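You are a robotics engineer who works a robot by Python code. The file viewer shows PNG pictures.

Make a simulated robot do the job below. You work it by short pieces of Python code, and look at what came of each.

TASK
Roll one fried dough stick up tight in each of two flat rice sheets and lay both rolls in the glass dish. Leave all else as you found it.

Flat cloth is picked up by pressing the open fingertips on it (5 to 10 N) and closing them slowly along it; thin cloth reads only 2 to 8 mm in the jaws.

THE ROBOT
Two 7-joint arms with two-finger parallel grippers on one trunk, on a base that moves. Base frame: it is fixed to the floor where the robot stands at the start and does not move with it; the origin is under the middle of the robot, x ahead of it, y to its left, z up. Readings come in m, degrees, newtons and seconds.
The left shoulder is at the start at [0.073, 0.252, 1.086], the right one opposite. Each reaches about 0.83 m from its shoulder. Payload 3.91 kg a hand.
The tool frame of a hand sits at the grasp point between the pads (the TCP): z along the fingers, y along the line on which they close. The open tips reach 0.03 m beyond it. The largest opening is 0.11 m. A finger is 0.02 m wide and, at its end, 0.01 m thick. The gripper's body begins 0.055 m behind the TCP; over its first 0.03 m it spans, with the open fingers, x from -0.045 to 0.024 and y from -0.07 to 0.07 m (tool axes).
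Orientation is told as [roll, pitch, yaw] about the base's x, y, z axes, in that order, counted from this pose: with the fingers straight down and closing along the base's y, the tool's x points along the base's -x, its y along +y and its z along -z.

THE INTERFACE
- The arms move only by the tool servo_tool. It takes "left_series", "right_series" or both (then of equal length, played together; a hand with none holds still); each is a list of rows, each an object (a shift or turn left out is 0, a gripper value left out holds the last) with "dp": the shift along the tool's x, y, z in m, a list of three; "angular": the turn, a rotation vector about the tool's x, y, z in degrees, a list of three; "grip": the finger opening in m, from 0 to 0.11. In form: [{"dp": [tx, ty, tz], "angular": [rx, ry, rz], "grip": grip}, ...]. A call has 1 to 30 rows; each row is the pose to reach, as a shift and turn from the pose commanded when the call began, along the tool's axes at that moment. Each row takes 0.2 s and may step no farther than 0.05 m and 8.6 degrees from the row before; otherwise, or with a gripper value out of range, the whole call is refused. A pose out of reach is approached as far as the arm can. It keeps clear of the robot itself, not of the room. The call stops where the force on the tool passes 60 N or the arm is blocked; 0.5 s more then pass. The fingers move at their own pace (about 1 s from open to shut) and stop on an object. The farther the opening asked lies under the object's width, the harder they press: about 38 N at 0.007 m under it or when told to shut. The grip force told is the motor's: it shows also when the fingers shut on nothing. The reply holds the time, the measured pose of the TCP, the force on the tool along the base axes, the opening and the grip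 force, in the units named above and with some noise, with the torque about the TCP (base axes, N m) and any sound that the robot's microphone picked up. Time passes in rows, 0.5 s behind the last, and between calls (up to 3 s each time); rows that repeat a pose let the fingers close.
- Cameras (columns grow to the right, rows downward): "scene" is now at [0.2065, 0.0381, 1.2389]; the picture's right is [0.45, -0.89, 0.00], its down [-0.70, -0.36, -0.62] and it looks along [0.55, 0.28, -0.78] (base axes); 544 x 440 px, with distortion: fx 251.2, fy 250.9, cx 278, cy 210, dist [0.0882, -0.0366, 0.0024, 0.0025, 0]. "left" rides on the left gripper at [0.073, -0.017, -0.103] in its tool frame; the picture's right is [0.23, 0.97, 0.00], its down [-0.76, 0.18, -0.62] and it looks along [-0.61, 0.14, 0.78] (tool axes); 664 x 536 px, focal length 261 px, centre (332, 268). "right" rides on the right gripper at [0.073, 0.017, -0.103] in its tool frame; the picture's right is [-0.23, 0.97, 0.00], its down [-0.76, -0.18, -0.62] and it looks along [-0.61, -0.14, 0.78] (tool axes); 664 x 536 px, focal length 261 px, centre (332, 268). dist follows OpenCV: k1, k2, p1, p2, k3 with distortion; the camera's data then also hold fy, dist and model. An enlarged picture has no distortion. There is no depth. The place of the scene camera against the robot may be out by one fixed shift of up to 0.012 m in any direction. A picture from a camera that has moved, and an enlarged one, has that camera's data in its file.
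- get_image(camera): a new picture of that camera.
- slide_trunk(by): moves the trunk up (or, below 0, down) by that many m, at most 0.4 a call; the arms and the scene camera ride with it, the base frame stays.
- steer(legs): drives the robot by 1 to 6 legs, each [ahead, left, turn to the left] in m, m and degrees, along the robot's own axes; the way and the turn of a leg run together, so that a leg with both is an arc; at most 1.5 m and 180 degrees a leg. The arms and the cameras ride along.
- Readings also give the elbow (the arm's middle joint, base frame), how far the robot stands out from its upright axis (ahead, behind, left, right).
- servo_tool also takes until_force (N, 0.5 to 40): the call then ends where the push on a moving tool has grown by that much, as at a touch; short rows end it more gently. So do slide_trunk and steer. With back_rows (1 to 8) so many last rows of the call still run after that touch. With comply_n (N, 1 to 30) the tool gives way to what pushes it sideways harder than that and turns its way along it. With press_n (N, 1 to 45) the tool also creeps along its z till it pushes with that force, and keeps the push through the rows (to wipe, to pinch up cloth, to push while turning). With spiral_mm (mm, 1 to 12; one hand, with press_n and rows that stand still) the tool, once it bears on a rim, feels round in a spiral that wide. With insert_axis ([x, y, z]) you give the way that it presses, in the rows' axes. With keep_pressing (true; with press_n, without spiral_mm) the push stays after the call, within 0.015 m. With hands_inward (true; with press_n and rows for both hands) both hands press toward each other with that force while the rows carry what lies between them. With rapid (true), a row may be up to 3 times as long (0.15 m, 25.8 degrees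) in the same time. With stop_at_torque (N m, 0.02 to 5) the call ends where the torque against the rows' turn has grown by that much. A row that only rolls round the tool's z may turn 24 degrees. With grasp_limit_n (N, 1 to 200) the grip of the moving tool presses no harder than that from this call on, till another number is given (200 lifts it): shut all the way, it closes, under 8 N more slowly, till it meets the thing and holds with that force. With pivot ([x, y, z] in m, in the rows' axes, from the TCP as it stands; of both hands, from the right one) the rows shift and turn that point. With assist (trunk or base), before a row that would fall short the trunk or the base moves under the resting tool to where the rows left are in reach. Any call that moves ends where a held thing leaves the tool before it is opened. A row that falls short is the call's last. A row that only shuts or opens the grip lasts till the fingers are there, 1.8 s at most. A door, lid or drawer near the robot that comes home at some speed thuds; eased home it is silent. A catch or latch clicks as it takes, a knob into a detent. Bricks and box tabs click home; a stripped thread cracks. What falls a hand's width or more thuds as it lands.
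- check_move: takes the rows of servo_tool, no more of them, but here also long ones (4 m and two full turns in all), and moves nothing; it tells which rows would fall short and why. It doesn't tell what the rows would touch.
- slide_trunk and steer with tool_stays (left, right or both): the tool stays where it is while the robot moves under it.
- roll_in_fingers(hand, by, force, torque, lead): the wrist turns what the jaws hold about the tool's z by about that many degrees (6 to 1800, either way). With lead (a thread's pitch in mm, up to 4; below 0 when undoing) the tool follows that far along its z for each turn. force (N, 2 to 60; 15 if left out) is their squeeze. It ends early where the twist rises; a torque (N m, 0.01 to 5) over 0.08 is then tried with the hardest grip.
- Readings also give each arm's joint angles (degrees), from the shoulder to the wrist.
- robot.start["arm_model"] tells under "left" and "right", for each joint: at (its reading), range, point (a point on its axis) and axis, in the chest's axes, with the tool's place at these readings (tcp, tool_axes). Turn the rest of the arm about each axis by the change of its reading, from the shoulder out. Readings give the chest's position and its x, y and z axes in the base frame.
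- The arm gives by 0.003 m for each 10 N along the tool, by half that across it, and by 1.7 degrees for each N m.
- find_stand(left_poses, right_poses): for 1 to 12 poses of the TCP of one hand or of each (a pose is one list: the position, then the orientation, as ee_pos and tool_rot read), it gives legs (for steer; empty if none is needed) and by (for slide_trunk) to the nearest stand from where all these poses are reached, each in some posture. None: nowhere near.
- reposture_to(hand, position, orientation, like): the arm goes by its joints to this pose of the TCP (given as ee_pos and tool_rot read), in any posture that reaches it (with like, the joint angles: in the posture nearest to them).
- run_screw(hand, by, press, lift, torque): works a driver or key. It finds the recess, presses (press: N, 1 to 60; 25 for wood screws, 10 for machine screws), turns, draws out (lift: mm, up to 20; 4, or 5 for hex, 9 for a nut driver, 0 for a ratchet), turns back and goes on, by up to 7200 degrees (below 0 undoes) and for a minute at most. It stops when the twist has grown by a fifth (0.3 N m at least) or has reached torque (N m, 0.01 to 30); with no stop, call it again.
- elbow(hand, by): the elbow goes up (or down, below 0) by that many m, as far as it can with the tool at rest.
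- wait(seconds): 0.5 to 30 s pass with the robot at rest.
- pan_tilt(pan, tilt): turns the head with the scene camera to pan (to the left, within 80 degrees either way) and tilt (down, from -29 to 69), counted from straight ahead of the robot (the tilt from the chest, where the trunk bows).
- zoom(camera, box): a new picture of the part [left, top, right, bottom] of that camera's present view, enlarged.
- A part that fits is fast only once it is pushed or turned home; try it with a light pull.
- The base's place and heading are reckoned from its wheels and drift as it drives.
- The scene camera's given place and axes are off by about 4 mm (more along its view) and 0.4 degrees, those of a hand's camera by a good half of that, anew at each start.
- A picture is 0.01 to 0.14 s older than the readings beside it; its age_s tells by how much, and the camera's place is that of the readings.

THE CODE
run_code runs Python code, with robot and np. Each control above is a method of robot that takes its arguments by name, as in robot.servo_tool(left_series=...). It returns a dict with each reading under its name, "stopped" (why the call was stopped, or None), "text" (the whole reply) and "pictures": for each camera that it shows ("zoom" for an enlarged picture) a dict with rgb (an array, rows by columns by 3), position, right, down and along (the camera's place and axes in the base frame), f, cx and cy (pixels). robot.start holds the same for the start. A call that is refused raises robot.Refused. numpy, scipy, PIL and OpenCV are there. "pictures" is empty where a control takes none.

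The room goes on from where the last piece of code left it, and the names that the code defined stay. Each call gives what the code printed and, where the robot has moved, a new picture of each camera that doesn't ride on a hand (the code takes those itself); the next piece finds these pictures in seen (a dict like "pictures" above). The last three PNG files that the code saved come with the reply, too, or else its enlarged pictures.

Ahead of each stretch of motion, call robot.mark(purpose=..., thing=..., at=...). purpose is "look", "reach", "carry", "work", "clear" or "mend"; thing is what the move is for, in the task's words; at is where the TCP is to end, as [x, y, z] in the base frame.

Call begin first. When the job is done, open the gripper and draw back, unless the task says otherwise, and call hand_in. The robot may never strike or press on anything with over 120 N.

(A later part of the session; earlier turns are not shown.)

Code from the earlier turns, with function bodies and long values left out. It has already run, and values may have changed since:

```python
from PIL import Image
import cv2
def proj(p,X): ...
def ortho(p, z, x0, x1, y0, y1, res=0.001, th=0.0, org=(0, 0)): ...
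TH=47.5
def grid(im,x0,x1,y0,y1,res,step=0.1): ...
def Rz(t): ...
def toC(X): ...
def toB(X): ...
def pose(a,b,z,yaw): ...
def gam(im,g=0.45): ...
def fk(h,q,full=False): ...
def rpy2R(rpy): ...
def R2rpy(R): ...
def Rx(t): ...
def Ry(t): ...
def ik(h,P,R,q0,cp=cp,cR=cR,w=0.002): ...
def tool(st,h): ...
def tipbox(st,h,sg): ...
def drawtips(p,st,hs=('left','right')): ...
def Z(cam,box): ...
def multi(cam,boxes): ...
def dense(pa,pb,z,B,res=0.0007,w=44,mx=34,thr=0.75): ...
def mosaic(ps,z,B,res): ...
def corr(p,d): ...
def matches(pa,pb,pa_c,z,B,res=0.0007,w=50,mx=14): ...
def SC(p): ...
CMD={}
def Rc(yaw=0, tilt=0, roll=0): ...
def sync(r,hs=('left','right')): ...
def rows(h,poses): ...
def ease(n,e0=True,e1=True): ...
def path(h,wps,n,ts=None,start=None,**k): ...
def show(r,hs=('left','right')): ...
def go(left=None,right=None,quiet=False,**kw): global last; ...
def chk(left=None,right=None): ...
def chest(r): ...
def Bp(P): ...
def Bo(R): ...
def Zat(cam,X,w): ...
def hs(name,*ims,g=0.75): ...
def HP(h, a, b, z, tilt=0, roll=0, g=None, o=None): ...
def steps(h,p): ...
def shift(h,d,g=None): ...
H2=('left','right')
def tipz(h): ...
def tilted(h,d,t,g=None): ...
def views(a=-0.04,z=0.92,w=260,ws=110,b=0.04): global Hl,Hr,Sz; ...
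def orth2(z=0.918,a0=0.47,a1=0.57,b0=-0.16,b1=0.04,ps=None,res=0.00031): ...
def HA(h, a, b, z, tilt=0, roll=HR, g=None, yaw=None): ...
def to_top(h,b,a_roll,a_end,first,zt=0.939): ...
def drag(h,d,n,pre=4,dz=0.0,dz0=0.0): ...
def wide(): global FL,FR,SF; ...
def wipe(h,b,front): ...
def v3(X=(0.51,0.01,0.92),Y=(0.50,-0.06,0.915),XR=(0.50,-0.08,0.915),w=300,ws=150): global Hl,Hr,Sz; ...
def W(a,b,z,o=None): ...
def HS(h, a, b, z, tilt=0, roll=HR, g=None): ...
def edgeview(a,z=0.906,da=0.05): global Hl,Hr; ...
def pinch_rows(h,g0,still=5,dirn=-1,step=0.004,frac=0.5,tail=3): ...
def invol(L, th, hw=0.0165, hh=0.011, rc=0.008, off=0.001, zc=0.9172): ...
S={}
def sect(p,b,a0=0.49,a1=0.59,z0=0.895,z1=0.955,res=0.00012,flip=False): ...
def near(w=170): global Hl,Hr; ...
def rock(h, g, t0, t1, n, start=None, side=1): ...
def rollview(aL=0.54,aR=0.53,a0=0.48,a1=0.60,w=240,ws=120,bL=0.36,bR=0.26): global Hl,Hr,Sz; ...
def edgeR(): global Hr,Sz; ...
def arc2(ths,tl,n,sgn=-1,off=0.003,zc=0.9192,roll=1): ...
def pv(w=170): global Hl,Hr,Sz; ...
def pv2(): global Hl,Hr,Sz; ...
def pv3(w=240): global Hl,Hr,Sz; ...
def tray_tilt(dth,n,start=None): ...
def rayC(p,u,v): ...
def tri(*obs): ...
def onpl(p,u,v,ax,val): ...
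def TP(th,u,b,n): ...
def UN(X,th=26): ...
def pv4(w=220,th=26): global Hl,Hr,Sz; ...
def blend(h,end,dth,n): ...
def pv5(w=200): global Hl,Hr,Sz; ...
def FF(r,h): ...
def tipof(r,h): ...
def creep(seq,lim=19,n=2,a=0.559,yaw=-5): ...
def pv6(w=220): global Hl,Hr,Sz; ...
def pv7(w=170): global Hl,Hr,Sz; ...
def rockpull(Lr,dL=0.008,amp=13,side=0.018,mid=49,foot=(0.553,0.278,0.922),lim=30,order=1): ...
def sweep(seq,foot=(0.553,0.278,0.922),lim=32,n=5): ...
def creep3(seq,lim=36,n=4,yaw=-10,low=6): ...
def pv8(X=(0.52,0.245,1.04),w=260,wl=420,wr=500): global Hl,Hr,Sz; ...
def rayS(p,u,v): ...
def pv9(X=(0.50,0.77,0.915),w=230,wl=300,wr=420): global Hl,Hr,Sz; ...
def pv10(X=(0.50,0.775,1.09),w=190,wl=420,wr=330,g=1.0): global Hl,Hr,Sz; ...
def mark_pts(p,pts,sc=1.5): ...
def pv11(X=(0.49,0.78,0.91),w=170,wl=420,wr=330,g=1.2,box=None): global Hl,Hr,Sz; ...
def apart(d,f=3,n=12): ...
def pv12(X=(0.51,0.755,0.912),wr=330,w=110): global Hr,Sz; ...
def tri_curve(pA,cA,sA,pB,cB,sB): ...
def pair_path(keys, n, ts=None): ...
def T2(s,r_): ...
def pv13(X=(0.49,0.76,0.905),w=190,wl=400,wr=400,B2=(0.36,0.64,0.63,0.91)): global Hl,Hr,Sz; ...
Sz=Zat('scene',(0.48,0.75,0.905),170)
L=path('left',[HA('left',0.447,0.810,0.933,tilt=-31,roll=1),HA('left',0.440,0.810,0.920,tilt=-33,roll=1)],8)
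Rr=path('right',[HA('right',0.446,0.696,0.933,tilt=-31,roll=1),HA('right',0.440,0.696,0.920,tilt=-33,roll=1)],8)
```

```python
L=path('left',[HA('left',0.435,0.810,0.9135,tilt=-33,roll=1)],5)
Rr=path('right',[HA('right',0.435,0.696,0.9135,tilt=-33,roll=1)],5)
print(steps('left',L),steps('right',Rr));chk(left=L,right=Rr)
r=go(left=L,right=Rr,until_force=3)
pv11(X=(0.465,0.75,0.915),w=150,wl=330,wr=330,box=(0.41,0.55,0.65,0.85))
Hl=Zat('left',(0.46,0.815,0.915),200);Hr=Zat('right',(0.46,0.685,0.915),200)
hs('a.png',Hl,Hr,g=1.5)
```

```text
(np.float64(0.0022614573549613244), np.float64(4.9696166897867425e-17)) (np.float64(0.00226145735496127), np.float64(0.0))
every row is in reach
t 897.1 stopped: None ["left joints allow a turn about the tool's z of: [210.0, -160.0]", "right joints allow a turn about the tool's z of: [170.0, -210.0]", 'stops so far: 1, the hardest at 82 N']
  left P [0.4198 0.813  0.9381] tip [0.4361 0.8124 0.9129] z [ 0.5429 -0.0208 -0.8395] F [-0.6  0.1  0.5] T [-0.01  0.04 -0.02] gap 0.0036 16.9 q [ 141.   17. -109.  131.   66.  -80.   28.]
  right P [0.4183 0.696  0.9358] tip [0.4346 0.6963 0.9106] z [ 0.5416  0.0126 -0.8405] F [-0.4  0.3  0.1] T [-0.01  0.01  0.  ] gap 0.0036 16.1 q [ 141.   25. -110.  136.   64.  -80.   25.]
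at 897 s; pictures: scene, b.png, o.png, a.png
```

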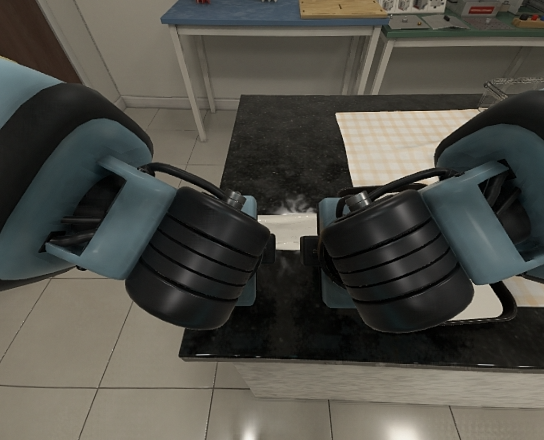

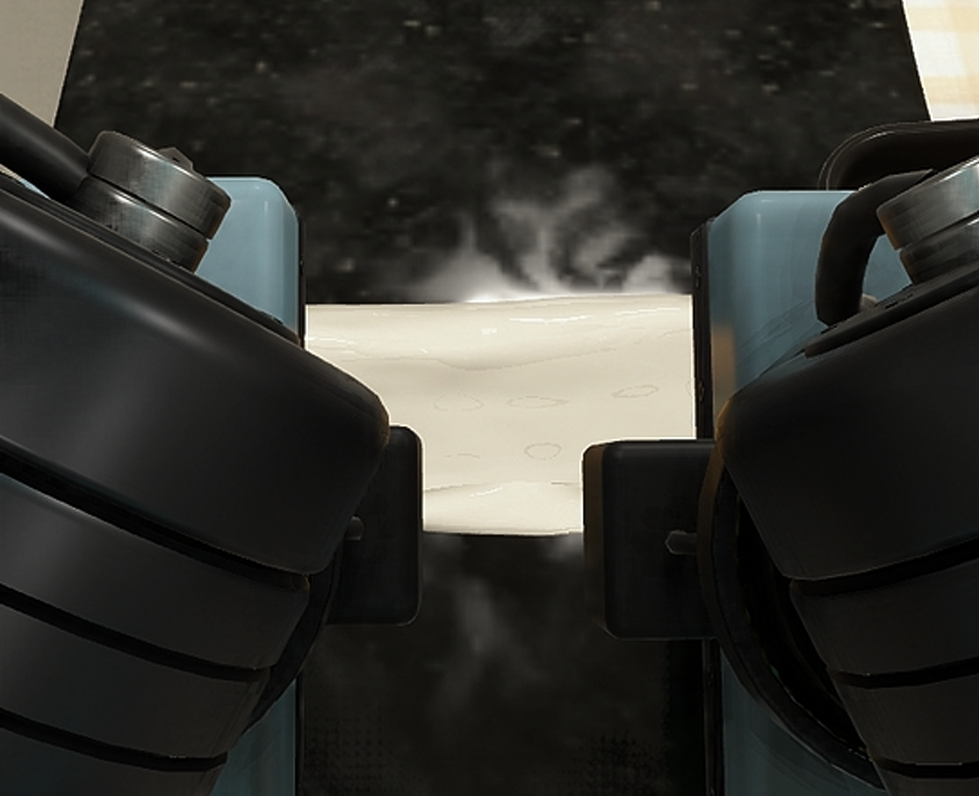

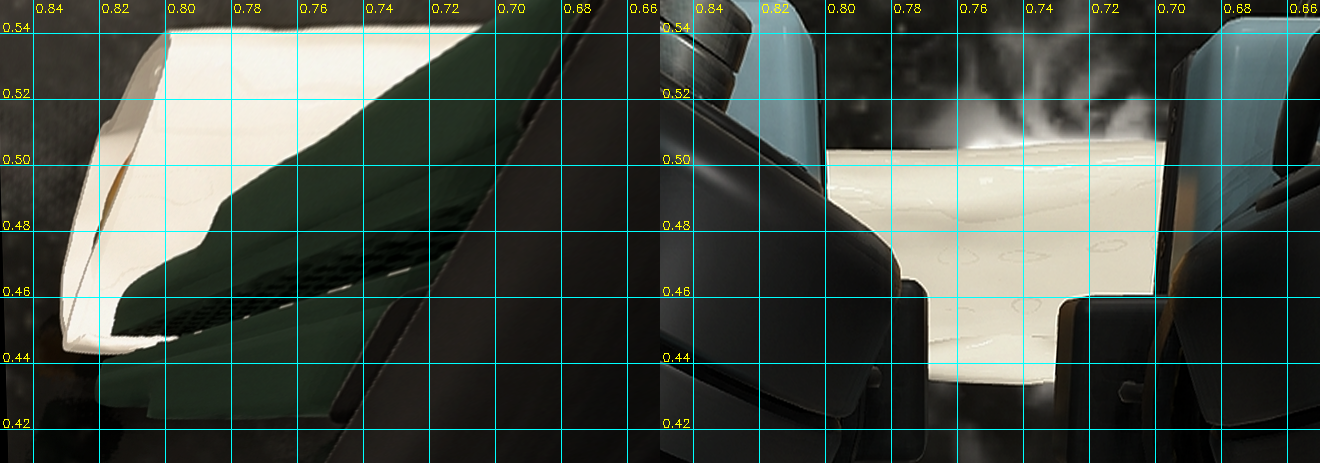

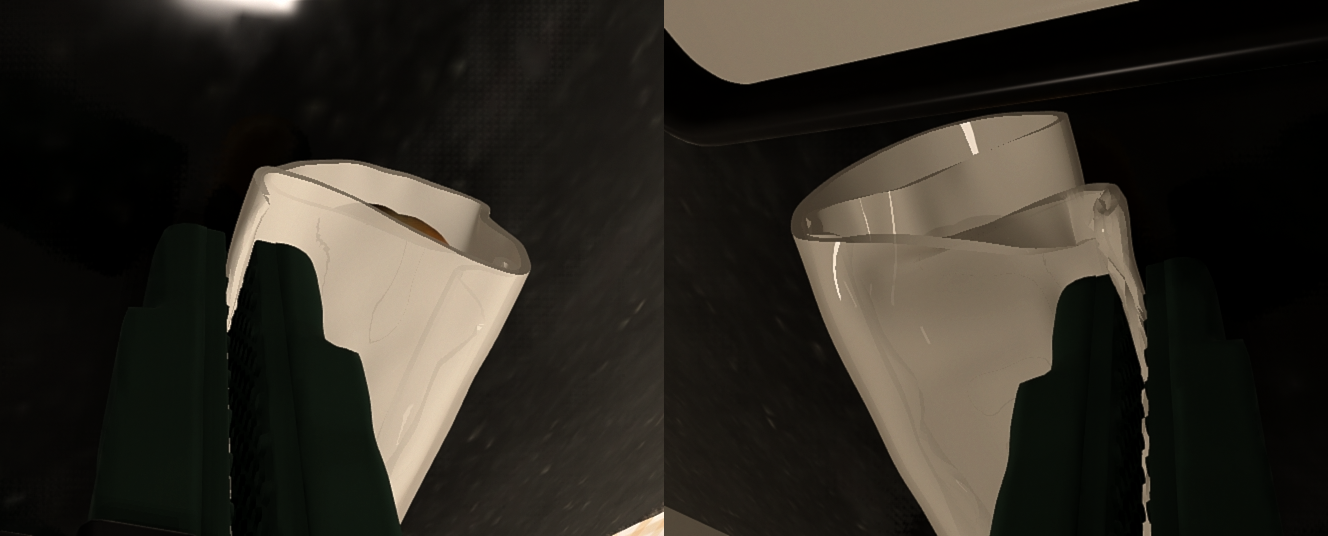

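```python
for b in (0.826,0.83):
    print(b,[np.round(onpl(Hl,u,v,1,b)[[0,2]],3) for u,v in [(262,170),(345,160),(420,180),(487,205),(527,268),(450,245),(375,207)]])
for b in (0.664,0.668):
    print(b,[np.round(onpl(Hr,u-664,v,1,b)[[0,2]],3) for u,v in [(1062,113),(980,120),(900,150),(830,190),(793,228)]])
for b in (0.672,0.676):
    print(b,[np.round(onpl(Hr,u-664,v,1,b)[[0,2]],3) for u,v in [(800,238),(940,240),(1040,250),(1110,186)]])
```

```text
0.826 [array([0.453, 0.897]), array([0.475, 0.894]), array([0.488, 0.904]), array([0.496, 0.915]), array([0.484, 0.937]), array([0.473, 0.927]), array([0.468, 0.913])]
0.83 [array([0.446, 0.904]), array([0.467, 0.902]), array([0.479, 0.911]), array([0.487, 0.922]), array([0.475, 0.942]), array([0.466, 0.933]), array([0.46 , 0.919])]
0.664 [array([0.45 , 0.897]), array([0.467, 0.9  ]), array([0.476, 0.913]), array([0.477, 0.928]), array([0.472, 0.941])]
0.668 [array([0.459, 0.887]), array([0.478, 0.89 ]), array([0.487, 0.904]), array([0.489, 0.921]), array([0.483, 0.934])]
0.672 [array([0.488, 0.931]), array([0.456, 0.928]), array([0.435, 0.928]), array([0.436, 0.907])]
0.676 [array([0.499, 0.925]), array([0.464, 0.921]), array([0.441, 0.922]), array([0.442, 0.899])]
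at 897 s; pictures: none, as the robot has not moved
```

```python
robot.mark(purpose='clear',thing='rice sheet',at=Bp((0.43,0.752,0.985)))
for h,b,db in (('left',0.810,0.012),('right',0.696,-0.012)):
    e=HA(h,0.446,b,0.918,tilt=-33,roll=1)
    P,R,_=e;y=R[:,1]*np.sign(R[0,1])
    p1=(P-0.003*y+np.array([0,0,0.001]),R,0.0115)
    S[h]=path(h,[e],4)+[(P-0.0015*y,R,0.009),p1,p1]+path(h,[(p1[0]-0.024*R[:,2],R,0.013),HA(h,0.432,b+db,0.962,tilt=-15,roll=4,g=0.03),HA(h,0.452,b+db*2,0.972,tilt=0,roll=8,g=0.07)],16,start=p1)
print(steps('left',S['left']),steps('right',S['right']));chk(left=S['left'],right=S['right'])
r=go(left=S['left'],right=S['right'])
pv11(X=(0.47,0.75,0.915),w=140,wl=330,wr=330,box=(0.41,0.55,0.65,0.85))
print(r['text'])
```

```text
(np.float64(0.009942177656603293), np.float64(4.455511267715934)) (np.float64(0.009942177656603293), np.float64(4.455511267715934))
every row is in reach
t 902.4 stopped: None ["left joints allow a turn about the tool's z of: [160.0, -200.0]", "right joints allow a turn about the tool's z of: [200.0, -160.0]", 'stops so far: 1, the hardest at 82 N']
  left P [0.4529 0.839  1.0017] tip [0.4528 0.8349 0.972 ] z [-0.004  -0.1357 -0.9907] F [0. 1. 0.] T [-0.01 -0.01 -0.01] gap 0.0688 0.1 q [139.  29. -96. 108. 109. -80. -12.]
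  right P [0.4512 0.6683 0.9986] tip [0.451  0.6723 0.9689] z [-0.0037  0.134  -0.991 ] F [-0.2 -0.2  1.1] T [-0.   -0.01  0.  ] gap 0.0704 0.0 q [140.  36. -99. 112. 109. -80. -15.]
time: 902.4
left_ee_pos: [-0.3126, 0.9007, 1.0017]
left_tool_rot: [-0.2, -7.8, -42.7]
left_wrist_force: [-0.7, 0.7, 0.0]
left_ft_torque: [0.0, -0.01, -0.01]
left_finger_gap: 0.0688
left_grip_force: 0.1
left_joint angles: [139.2, 28.6, -96.5, 108.2, 108.7, -79.9, -12.1]
left_elbow: [-0.6078, 1.0528, 1.1977]
right_ee_pos: [-0.1879, 0.7841, 0.9986]
right_tool_rot: [0.2, -7.7, 137.6]
right_wrist_force: [0.0, -0.3, 1.1]
right_ft_torque: [0.01, -0.01, 0.0]
right_finger_gap: 0.0704
right_grip_force: 0.0
right_joint angles: [140.5, 35.7, -98.7, 112.4, 108.9, -79.6, -15.3]
right_elbow: [-0.0262, 0.4936, 1.1927]
left joints allow a turn about the tool's z of: [160.0, -200.0]
right joints allow a turn about the tool's z of: [200.0, -160.0]
trunk travel left (down, up): [-0.362, 0.153]
robot x, y, heading: [-0.5667, 0.5235, 47.5]
stands out: [0.508, 0.303, 0.447, 0.489]
chest position: [-0.5338, 0.5656, 1.1079]
chest axes: [[0.5853, 0.639, -0.499], [-0.7374, 0.6755, 0.0], [0.3371, 0.368, 0.8666]]
head pan, tilt: [0.0, 50.0]
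stops so far: 1, the hardest at 82 N
at 902 s; pictures: scene, a.png, b.png, o.png
```

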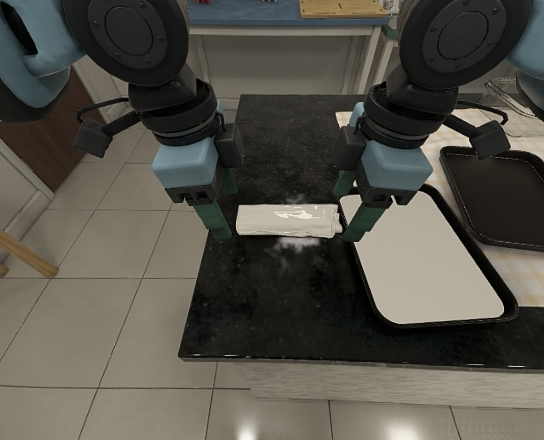

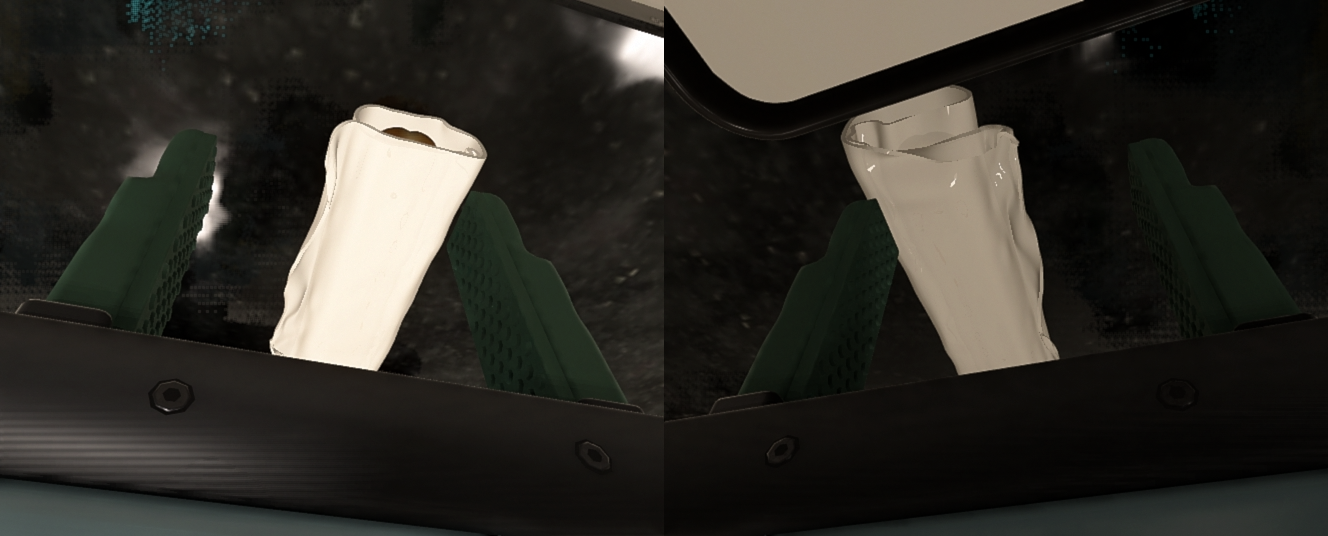

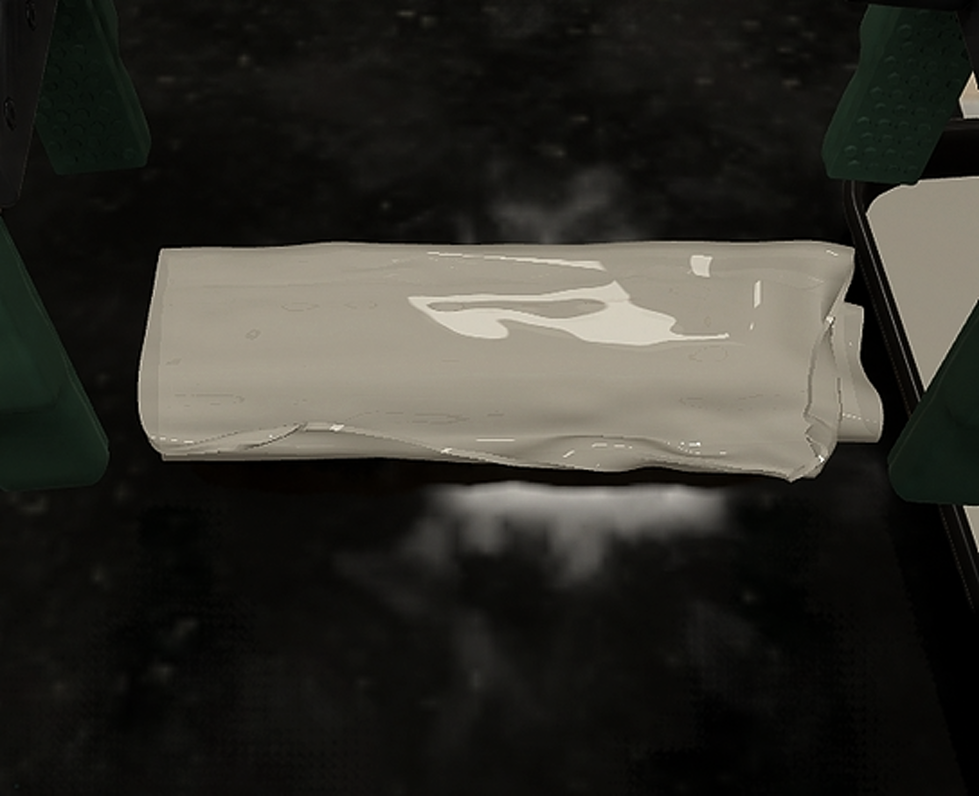

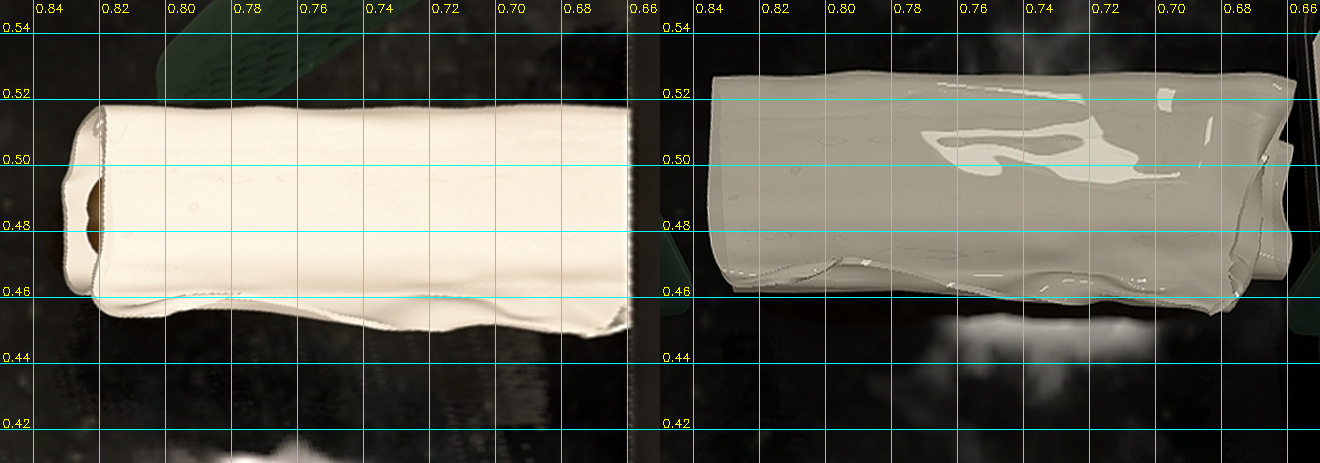

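```python
Hl=Zat('left',(0.485,0.825,0.915),110);Hr=Zat('right',(0.485,0.675,0.915),110)
hs('a.png',Hl,Hr,g=1.6)
Sl=Zat('scene',(0.485,0.81,0.915),60);Sr=Zat('scene',(0.485,0.69,0.915),60)
hs('b.png',Sl,Sr,g=1.6)
print(toC(Hl['position']),toC(Hr['position']))
```

```text
[0.4382 0.9246 1.0933] [0.4352 0.5804 1.0918]
at 902 s; pictures: a.png, b.png
```

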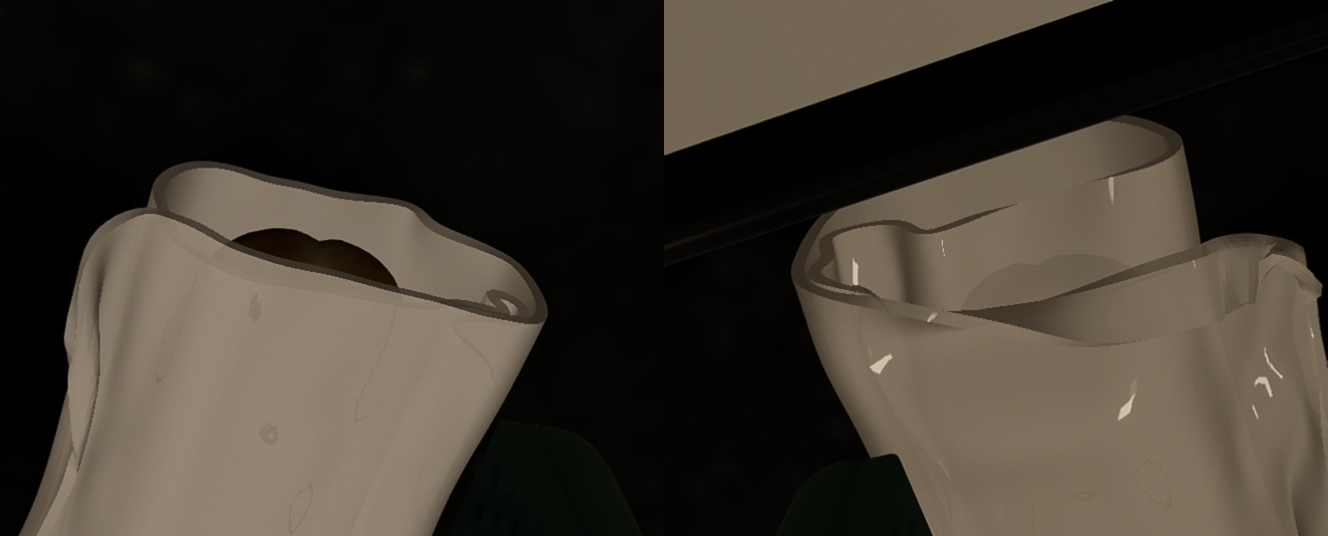

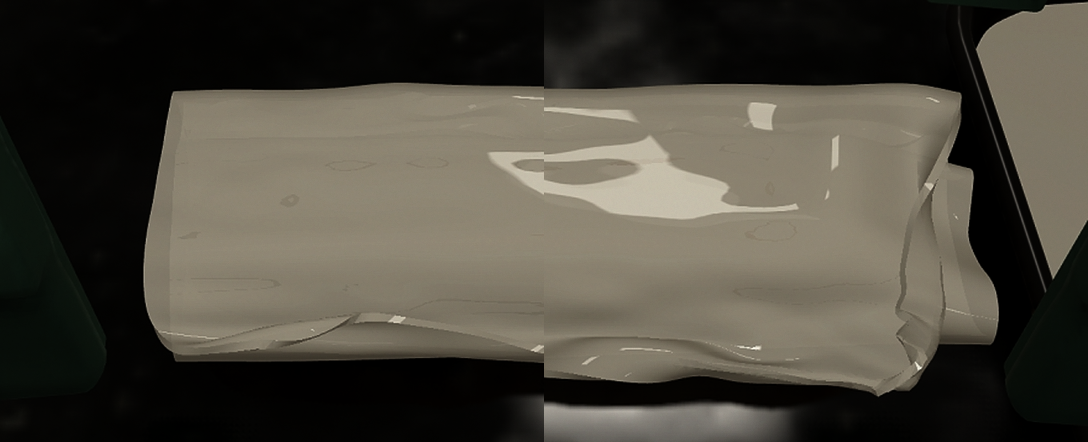

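```python
robot.mark(purpose='work',thing='rice sheet',at=Bp((0.464,0.752,0.958)))
L=path('left',[HA('left',0.482,0.806,0.95,tilt=0,roll=3,g=0.012),HA('left',0.489,0.801,0.935,tilt=0,roll=2,g=0.004)],9)
Rr=path('right',[HA('right',0.482,0.695,0.95,tilt=0,roll=3,g=0.012),HA('right',0.489,0.699,0.935,tilt=0,roll=2,g=0.004)],9)
chk(left=L,right=Rr);r=go(left=L,right=Rr,quiet=True)
L=path('left',[HA('left',0.489,0.801,0.926,tilt=0,roll=2)],4);Rr=path('right',[HA('right',0.489,0.699,0.926,tilt=0,roll=2)],4)
r=go(left=L,right=Rr,until_force=2)
def ends(a=0.48,w=150,bl=0.825,br=0.675,g=1.5,ws=130):
    global Hl,Hr,Sz
    Hl=Zat('left',(a,bl,0.915),w);Hr=Zat('right',(a,br,0.915),w);Sz=Zat('scene',(a,(bl+br)/2,0.915),ws)
    hs('a.png',Hl,Hr,g=g)
    B2=(a-0.06,a+0.06,br-0.025,bl+0.025);res=(B2[3]-B2[2])/440
    Image.fromarray(np.hstack([grid(gam(ortho(p,0.913,*B2,res,TH),g),*B2,res,0.02) for p in (Hl,Sz,Hr)])).save('o.png')
ends(w=220)
```

```text
every row is in reach
t 906.1 stopped: stopped in row 4 (right hand): the force on the tool changed by as much as was asked; the commanded pose now lies on the row's line, as far along as the tool got ["left joints allow a turn about the tool's z of: [160.0, -150.0]", "right joints allow a turn about the tool's z of: [210.0, -150.0]", 'stops so far: 1, the hardest at 82 N', "stopped in row 4 (right hand): the force on the tool changed by as much as was asked; the commanded pose now lies on the row's line, as far along as the tool got"]
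  left P [0.4883 0.803  0.96  ] tip [0.4881 0.802  0.93  ] z [-0.0071 -0.0314 -0.9995] F [ 0.4 -0.4  0.5] T [-0.03 -0.01  0.01] gap 0.0043 0.0 q [ 136.   17. -101.   96.  105.  -81.  -14.]
  right P [0.4867 0.6977 0.9594] tip [0.4866 0.6987 0.9294] z [-0.0036  0.0331 -0.9994] F [ 0.  -0.6  0.7] T [-0.01 -0.04  0.  ] gap 0.0043 0.0 q [ 137.   25. -103.  102.  105.  -80.  -16.]
at 906 s; pictures: scene, a.png, o.png
```

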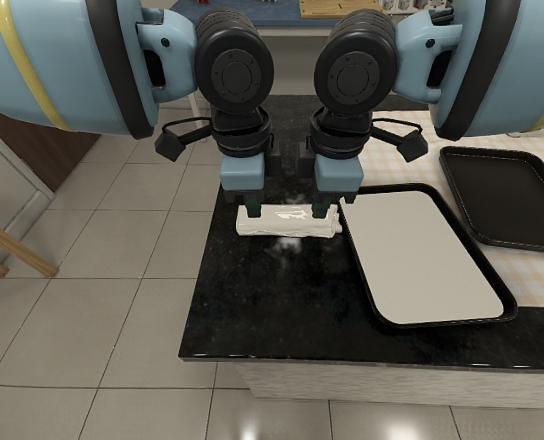

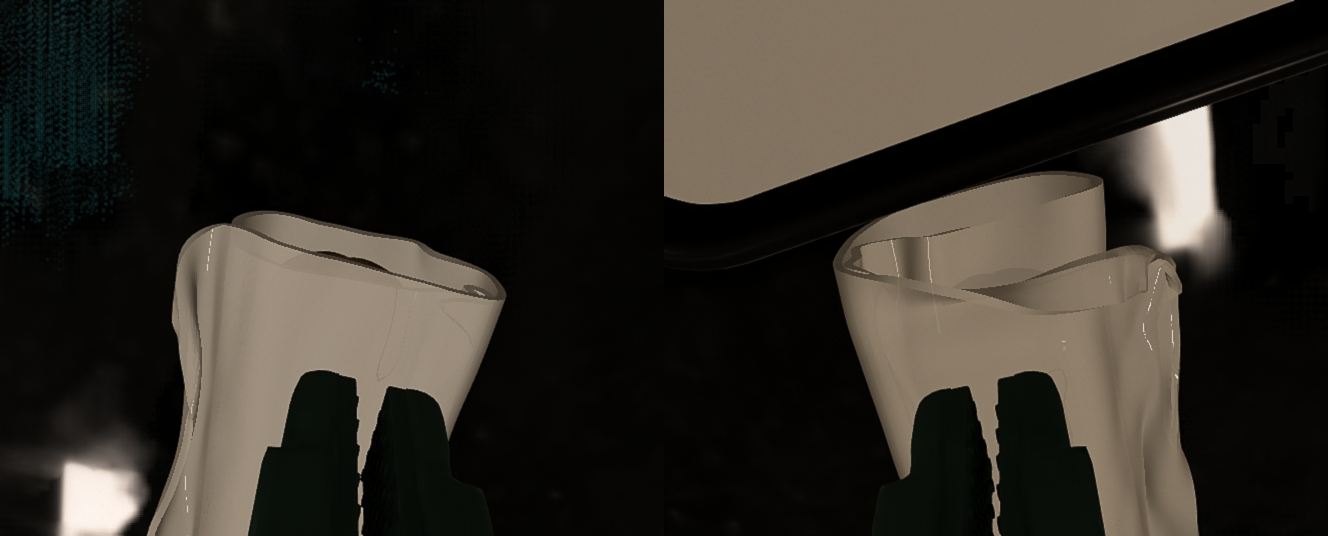

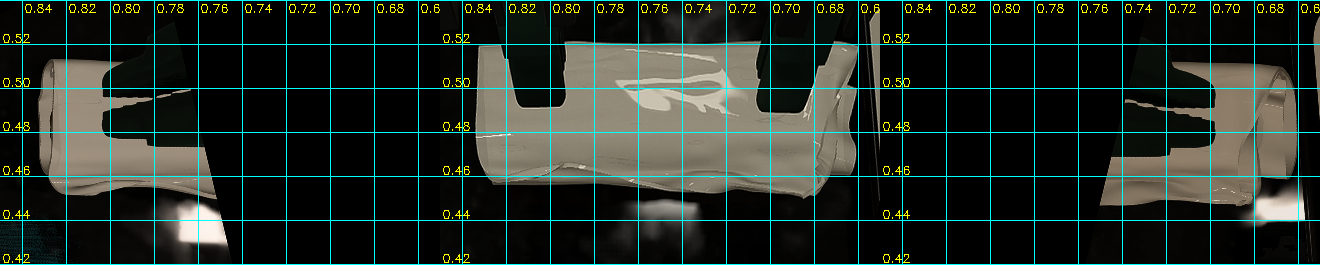

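```python
def drag(d,n=8,f=2.5,still=4):
    for h in H2:
        P,R,_=CMD[h];S[h]=[(P,R,None)]*still+[(P+np.array([d,0,0])*s,R,None) for s in ease(n)]
    return go(left=S['left'],right=S['right'],press_n=f)
r=drag(-0.014)
ends(w=220)
```

```text
t 909.0 stopped: None ["left joints allow a turn about the tool's z of: [160.0, -150.0]", "right joints allow a turn about the tool's z of: [150.0, -160.0]", 'stops so far: 1, the hardest at 82 N']
  left P [0.4747 0.8033 0.9579] tip [0.4745 0.8024 0.9279] z [-0.0054 -0.0314 -0.9995] F [ 0.7 -0.2  2.1] T [ 0.01 -0.02  0.01] gap 0.0043 0.1 q [ 136.   18. -100.   99.  105.  -81.  -12.]
  right P [0.4728 0.6972 0.9575] tip [0.4727 0.6982 0.9275] z [-0.0019  0.0331 -0.9994] F [0.4 0.3 1.6] T [-0.02 -0.04  0.02] gap 0.0039 0.0 q [ 138.   26. -103.  105.  105.  -80.  -14.]
at 909 s; pictures: scene, a.png, o.png
```

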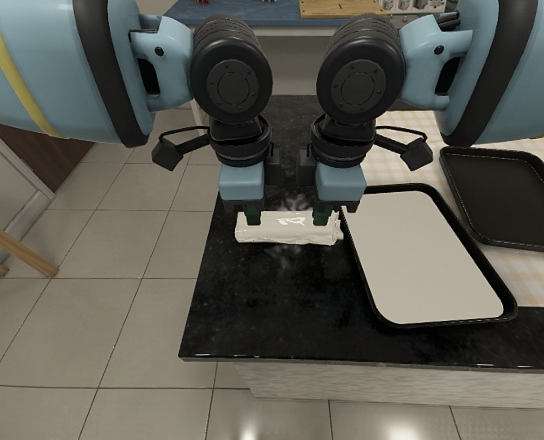

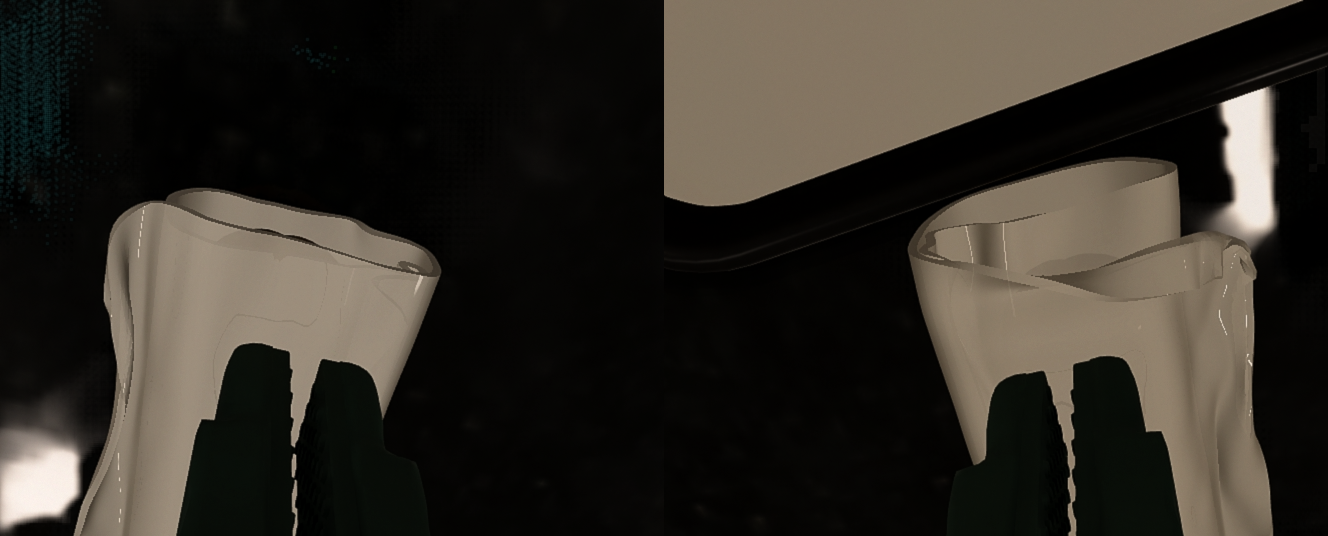

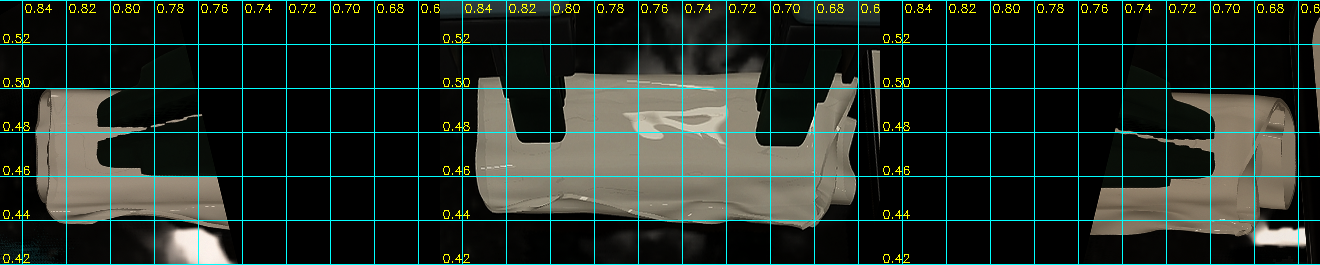

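```python
Sl=Zat('scene',(0.45,0.80,0.915),60);Sr=Zat('scene',(0.45,0.70,0.915),60)
Hl=Zat('left',(0.445,0.81,0.915),130);Hr=Zat('right',(0.445,0.69,0.915),130)
hs('a.png',Hl,Hr,g=1.6);hs('b.png',cv2.resize(Sl['rgb'],(660,536)),cv2.resize(Sr['rgb'],(660,536)),g=1.6)
print(toC(Hl['position']),toC(Hr['position']),toC(Sl['position']))
```

```text
[0.4605 0.8796 1.0577] [0.4566 0.6217 1.0587] [0.2281 0.7668 1.246 ]
at 909 s; pictures: a.png, b.png
```

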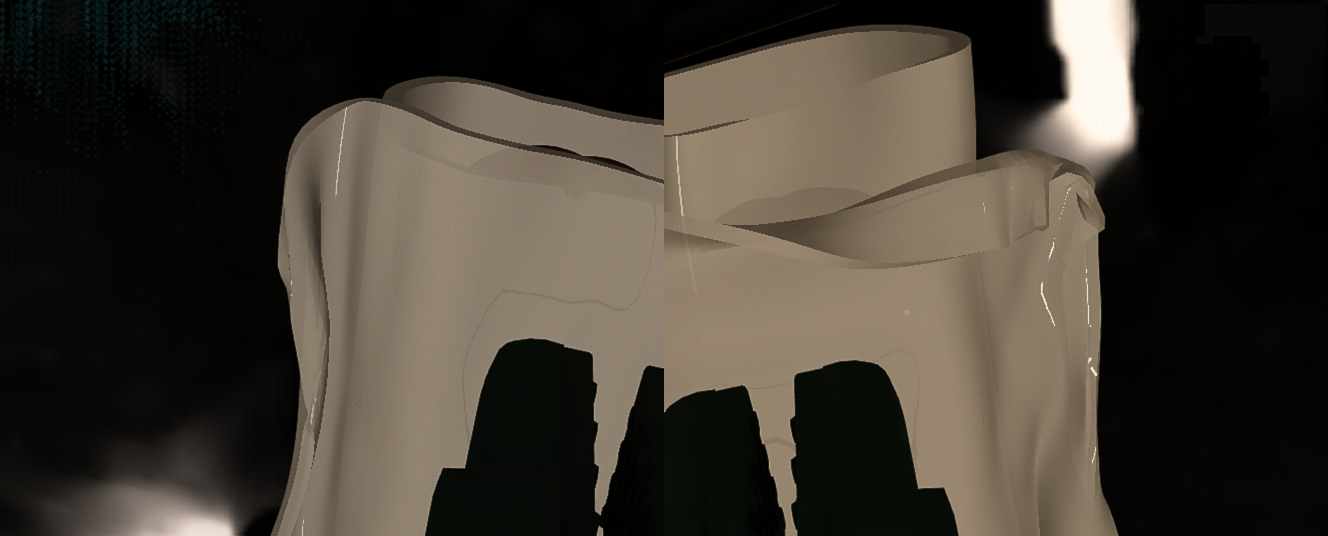

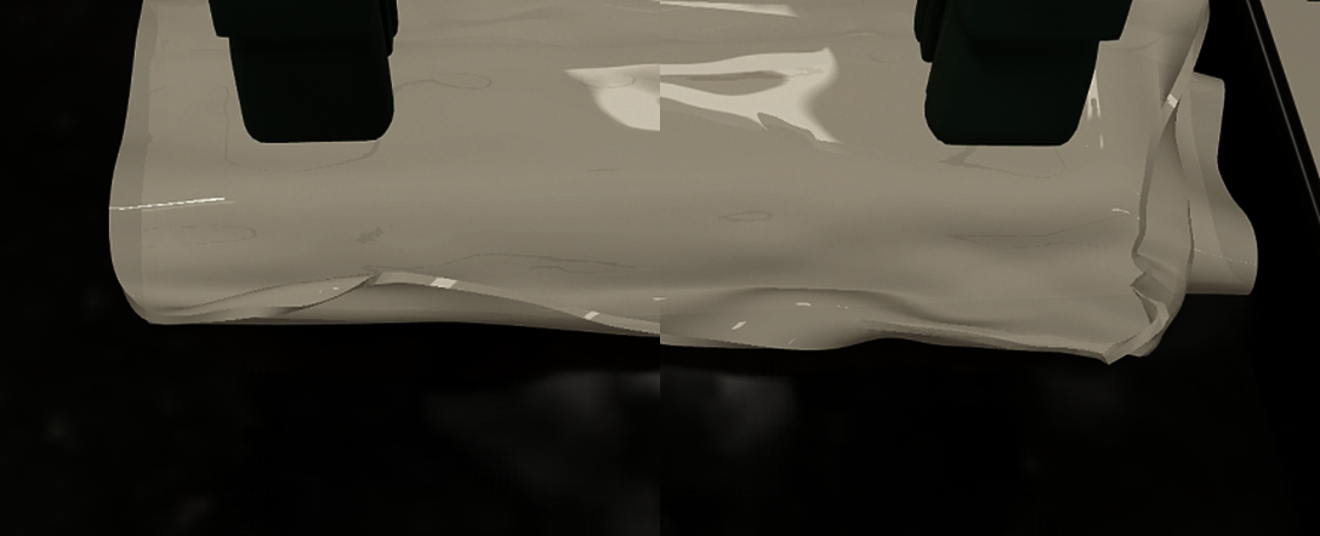

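```python
k=544/660
print(tri((Sl,376*k,275*k),(Hl,328,335)))
print(tri((Sl,150*k,322*k),(Hl,292,150)))
print(tri((Sl,112*k,208*k),(Hl,400,105)))
print(tri((Sr,448*k,360*k),(Hr,438,228)))
print(tri((Sr,475*k,255*k),(Hr,346,245)))
print(tri((Sr,590*k,290*k),(Hr,305,40)))
for z in (0.905,0.91,0.915): print(z,onpl(Sr,300*k,335*k,2,z),onpl(Hr,432,330,2,z),onpl(Sl,260*k,316*k,2,z),onpl(Hl,280,262,2,z))
```

```text
(array([0.4475, 0.7973, 0.9136]), [0.0043, 0.0043])
(array([0.4398, 0.8247, 0.9194]), [0.0003, 0.0003])
(array([0.452 , 0.8323, 0.927 ]), [0.0022, 0.0022])
(array([0.4337, 0.6864, 0.9174]), [0.0002, 0.0002])
(array([0.4448, 0.6822, 0.9263]), [0.0002, 0.0002])
(array([0.4454, 0.6644, 0.9165]), [0.0001, 0.0001])
0.905 [0.4457 0.704  0.905 ] [0.4335 0.7053 0.905 ] [0.4498 0.8116 0.905 ] [0.4376 0.8049 0.905 ]
0.91 [0.4425 0.7049 0.91  ] [0.4343 0.7026 0.91  ] [0.4465 0.811  0.91  ] [0.4383 0.8073 0.91  ]
0.915 [0.4393 0.7058 0.915 ] [0.435  0.6999 0.915 ] [0.4433 0.8103 0.915 ] [0.4391 0.8098 0.915 ]
at 909 s; pictures: none, as the robot has not moved
```

```python
def LIC(h,a,b,z,t,g,roll=1):
    # pose from the near finger's inner tip corner
    y=np.array([np.cos(np.radians(t)),-np.sin(np.radians(t))])
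    return HA(h,a+y[0]*g/2,b,z+y[1]*g/2,tilt=t,roll=roll,g=g)
for t in (-40,-44,-48):
    for h,b in (('left',0.809),('right',0.699)):
        S[h]=path(h,[HA(h,0.468,b,0.945,tilt=-6,roll=2,g=0.012),HA(h,0.438,b,0.945,tilt=t*0.8,roll=1,g=0.03),LIC(h,0.430,b,0.917,t,0.030),LIC(h,0.4365,b,0.911,t,0.030)],22)
    print(t,steps('left',S['left']));chk(left=S['left'],right=S['right'])
```

```text
-40 (np.float64(0.006728865826972352), np.float64(3.212390452606279))
every row is in reach
-44 (np.float64(0.006791094138797967), np.float64(3.4703973631472738))
every row is in reach
-48 (np.float64(0.007049767880155096), np.float64(3.724407447435372))
every row is in reach
at 909 s; pictures: scene
```

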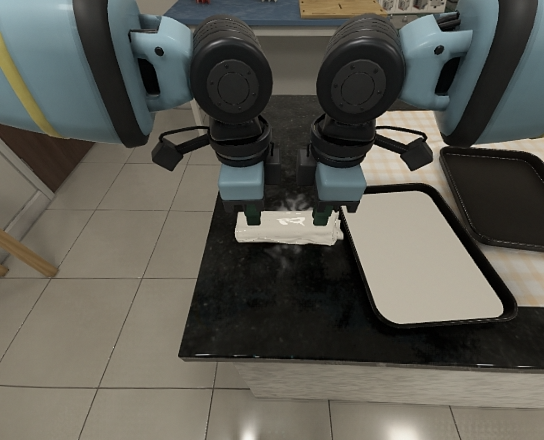

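```python
robot.mark(purpose='mend',thing='rice sheet',at=Bp((0.425,0.754,0.944)))
t=-46
for h,b,a in (('left',0.808,0.440),('right',0.699,0.437)):
    S[h]=path(h,[HA(h,0.468,b,0.945,tilt=-6,roll=2,g=0.012),HA(h,0.438,b,0.945,tilt=t*0.8,roll=1,g=0.03),LIC(h,a-0.011,b,0.917,t,0.030),LIC(h,a,b,0.9125,t,0.030)],22)
chk(left=S['left'],right=S['right']);r=go(left=S['left'],right=S['right'])
Hl=Zat('left',(0.445,0.815,0.915),200);Hr=Zat('right',(0.445,0.69,0.915),200);hs('a.png',Hl,Hr,g=1.3)
```

```text
every row is in reach
t 913.8 stopped: None ["left joints allow a turn about the tool's z of: [120.0, -160.0]", "right joints allow a turn about the tool's z of: [150.0, -170.0]", 'stops so far: 1, the hardest at 82 N']
  left P [0.4291 0.8075 0.9438] tip [0.4507 0.807  0.923 ] z [ 0.7204 -0.0172 -0.6933] F [-0.2 -0.3 -0.1] T [-0.01  0.01  0.  ] gap 0.0294 0.1 q [ 144.   12. -114.  134.   54.  -85.   38.]
  right P [0.4269 0.7008 0.9449] tip [0.4484 0.7013 0.924 ] z [ 0.718   0.0148 -0.6959] F [ 0.4 -0.1  1. ] T [0.01 0.01 0.  ] gap 0.0299 0.1 q [ 144.   20. -116.  139.   51.  -85.   36.]
at 914 s; pictures: scene, a.png
```

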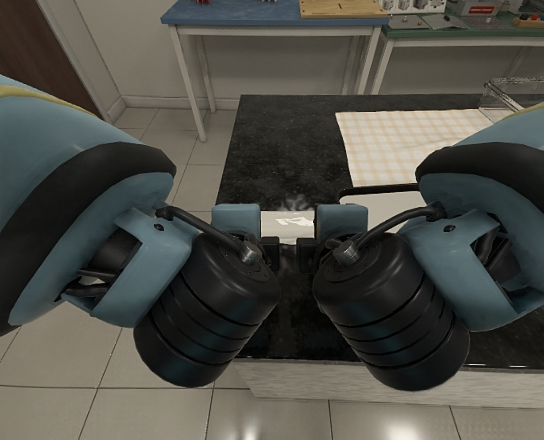

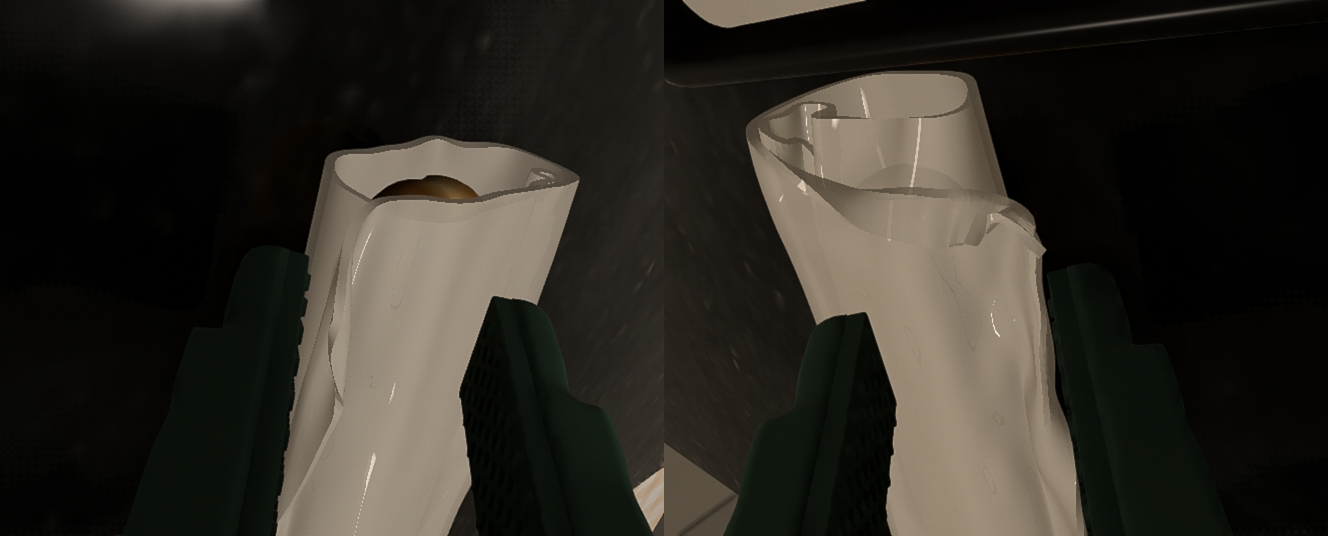

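```python
for h,b in (('left',0.808),('right',0.699)):
    K=[(0.4415,0.9125,0.030),(0.4435,0.913,0.030),(0.444,0.9155,0.026),(0.444,0.918,0.022),(0.444,0.9205,0.018),(0.4445,0.923,0.014),(0.4455,0.925,0.010),(0.4465,0.9265,0.006)]
    S[h]=[LIC(h,a,b,z,t,g) for a,z,g in K];e=LIC(h,0.447,b,0.9275,t,0.003);S[h]+=[(e[0],e[1],0.0)]*4
r=go(left=S['left'],right=S['right'])
Hl=Zat('left',(0.45,0.815,0.92),200);Hr=Zat('right',(0.45,0.69,0.92),200);hs('a.png',Hl,Hr,g=1.3)
```

```text
t 921.6 stopped: None ["left joints allow a turn about the tool's z of: [120.0, -160.0]", "right joints allow a turn about the tool's z of: [160.0, -220.0]", 'stops so far: 1, the hardest at 82 N']
  left P [0.4261 0.8077 0.9492] tip [0.4477 0.8071 0.9284] z [ 0.7204 -0.0172 -0.6933] F [-0.8  0.2 -1. ] T [0.   0.01 0.  ] gap 0.0028 17.0 q [ 145.   12. -113.  134.   55.  -85.   38.]
  right P [0.4266 0.6997 0.9493] tip [0.4481 0.7001 0.9284] z [ 0.7168  0.0136 -0.6971] F [-0.6 -0.8 -0.2] T [-0.01 -0.02 -0.04] gap 0.0019 17.0 q [ 144.   20. -115.  140.   52.  -85.   35.]
at 922 s; pictures: scene, a.png
```

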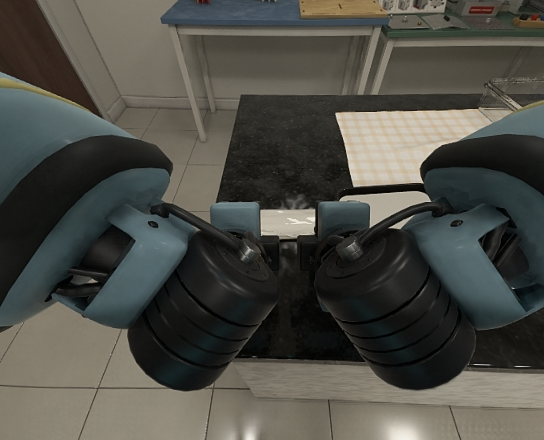

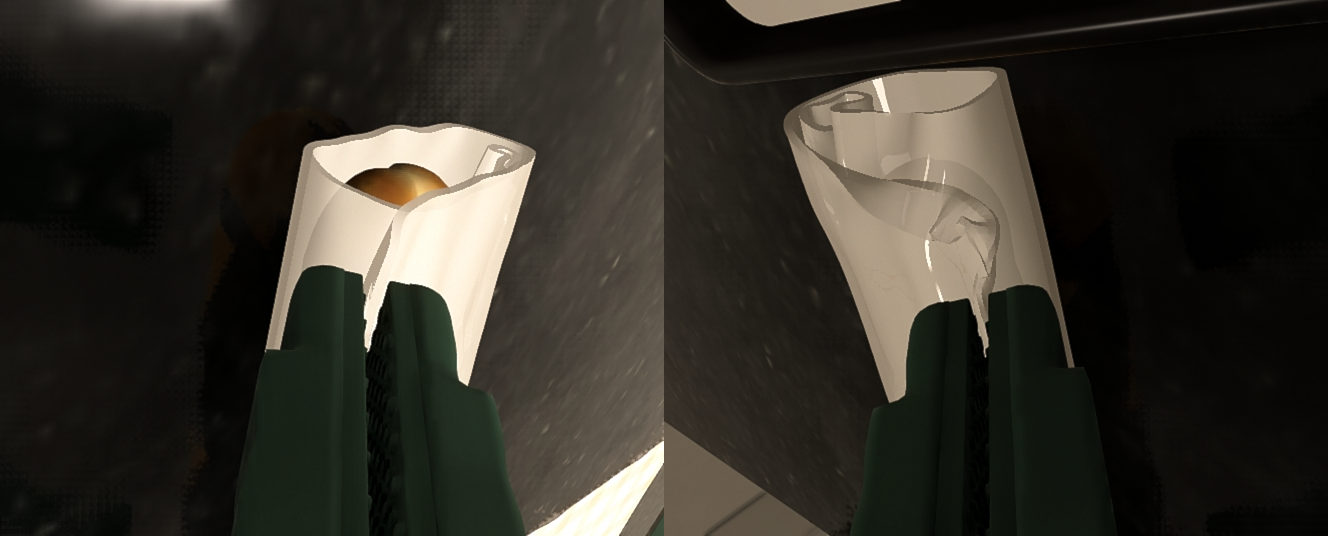

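```python
C={'left':(0.4675,0.808),'right':(0.4675,0.699)};LL={'left':0.076,'right':0.076}
robot.mark(purpose='mend',thing='rice sheet',at=Bp((0.552,0.754,0.94)))
arc2([160,130,100,70,40,15,4],[-40,-30,-20,-10,-2,4,6],26,sgn=1,off=0.0035,zc=0.9155,roll=1)
r=go(left=S['left'],right=S['right'])
ends(a=0.50,w=330,ws=140)
hs('b.png',cv2.resize(Sz['rgb'],None,fx=1.8,fy=1.8,interpolation=cv2.INTER_CUBIC),g=1.3)
```

```text
left end [0.5518 0.808  0.9063]
right end [0.5518 0.699  0.9063]
(np.float64(0.013792127120108069), np.float64(2.9506363909991835)) (np.float64(0.013792127120108069), np.float64(2.9506363909991835))
every row is in reach
t 925.6 stopped: stopped in row 18 (right hand): the held thing left the tool; the commanded pose is now the measured one ["left joints allow a turn about the tool's z of: [160.0, -190.0]", "right joints allow a turn about the tool's z of: [200.0, -150.0]", 'stops so far: 1, the hardest at 82 N', 'stopped in row 18 (right hand): the held thing left the tool; the commanded pose is now the measured one']
  left P [0.5084 0.8082 0.9935] tip [0.5127 0.8077 0.9638] z [ 0.1426 -0.0178 -0.9896] F [0.2 0.4 0.5] T [-0.01  0.03  0.01] gap 0.0025 15.2 q [ 141.   18. -101.   97.  101.  -80.  -13.]
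  right P [0.5112 0.6976 0.9938] tip [0.5153 0.6982 0.9641] z [ 0.1357  0.0193 -0.9906] F [0.1 0.4 0.1] T [-0.02 -0.01  0.02] gap 0.0001 29.2 q [ 142.   24. -104.  101.  102.  -79.  -16.]
at 926 s; pictures: scene, a.png, o.png, b.png
```

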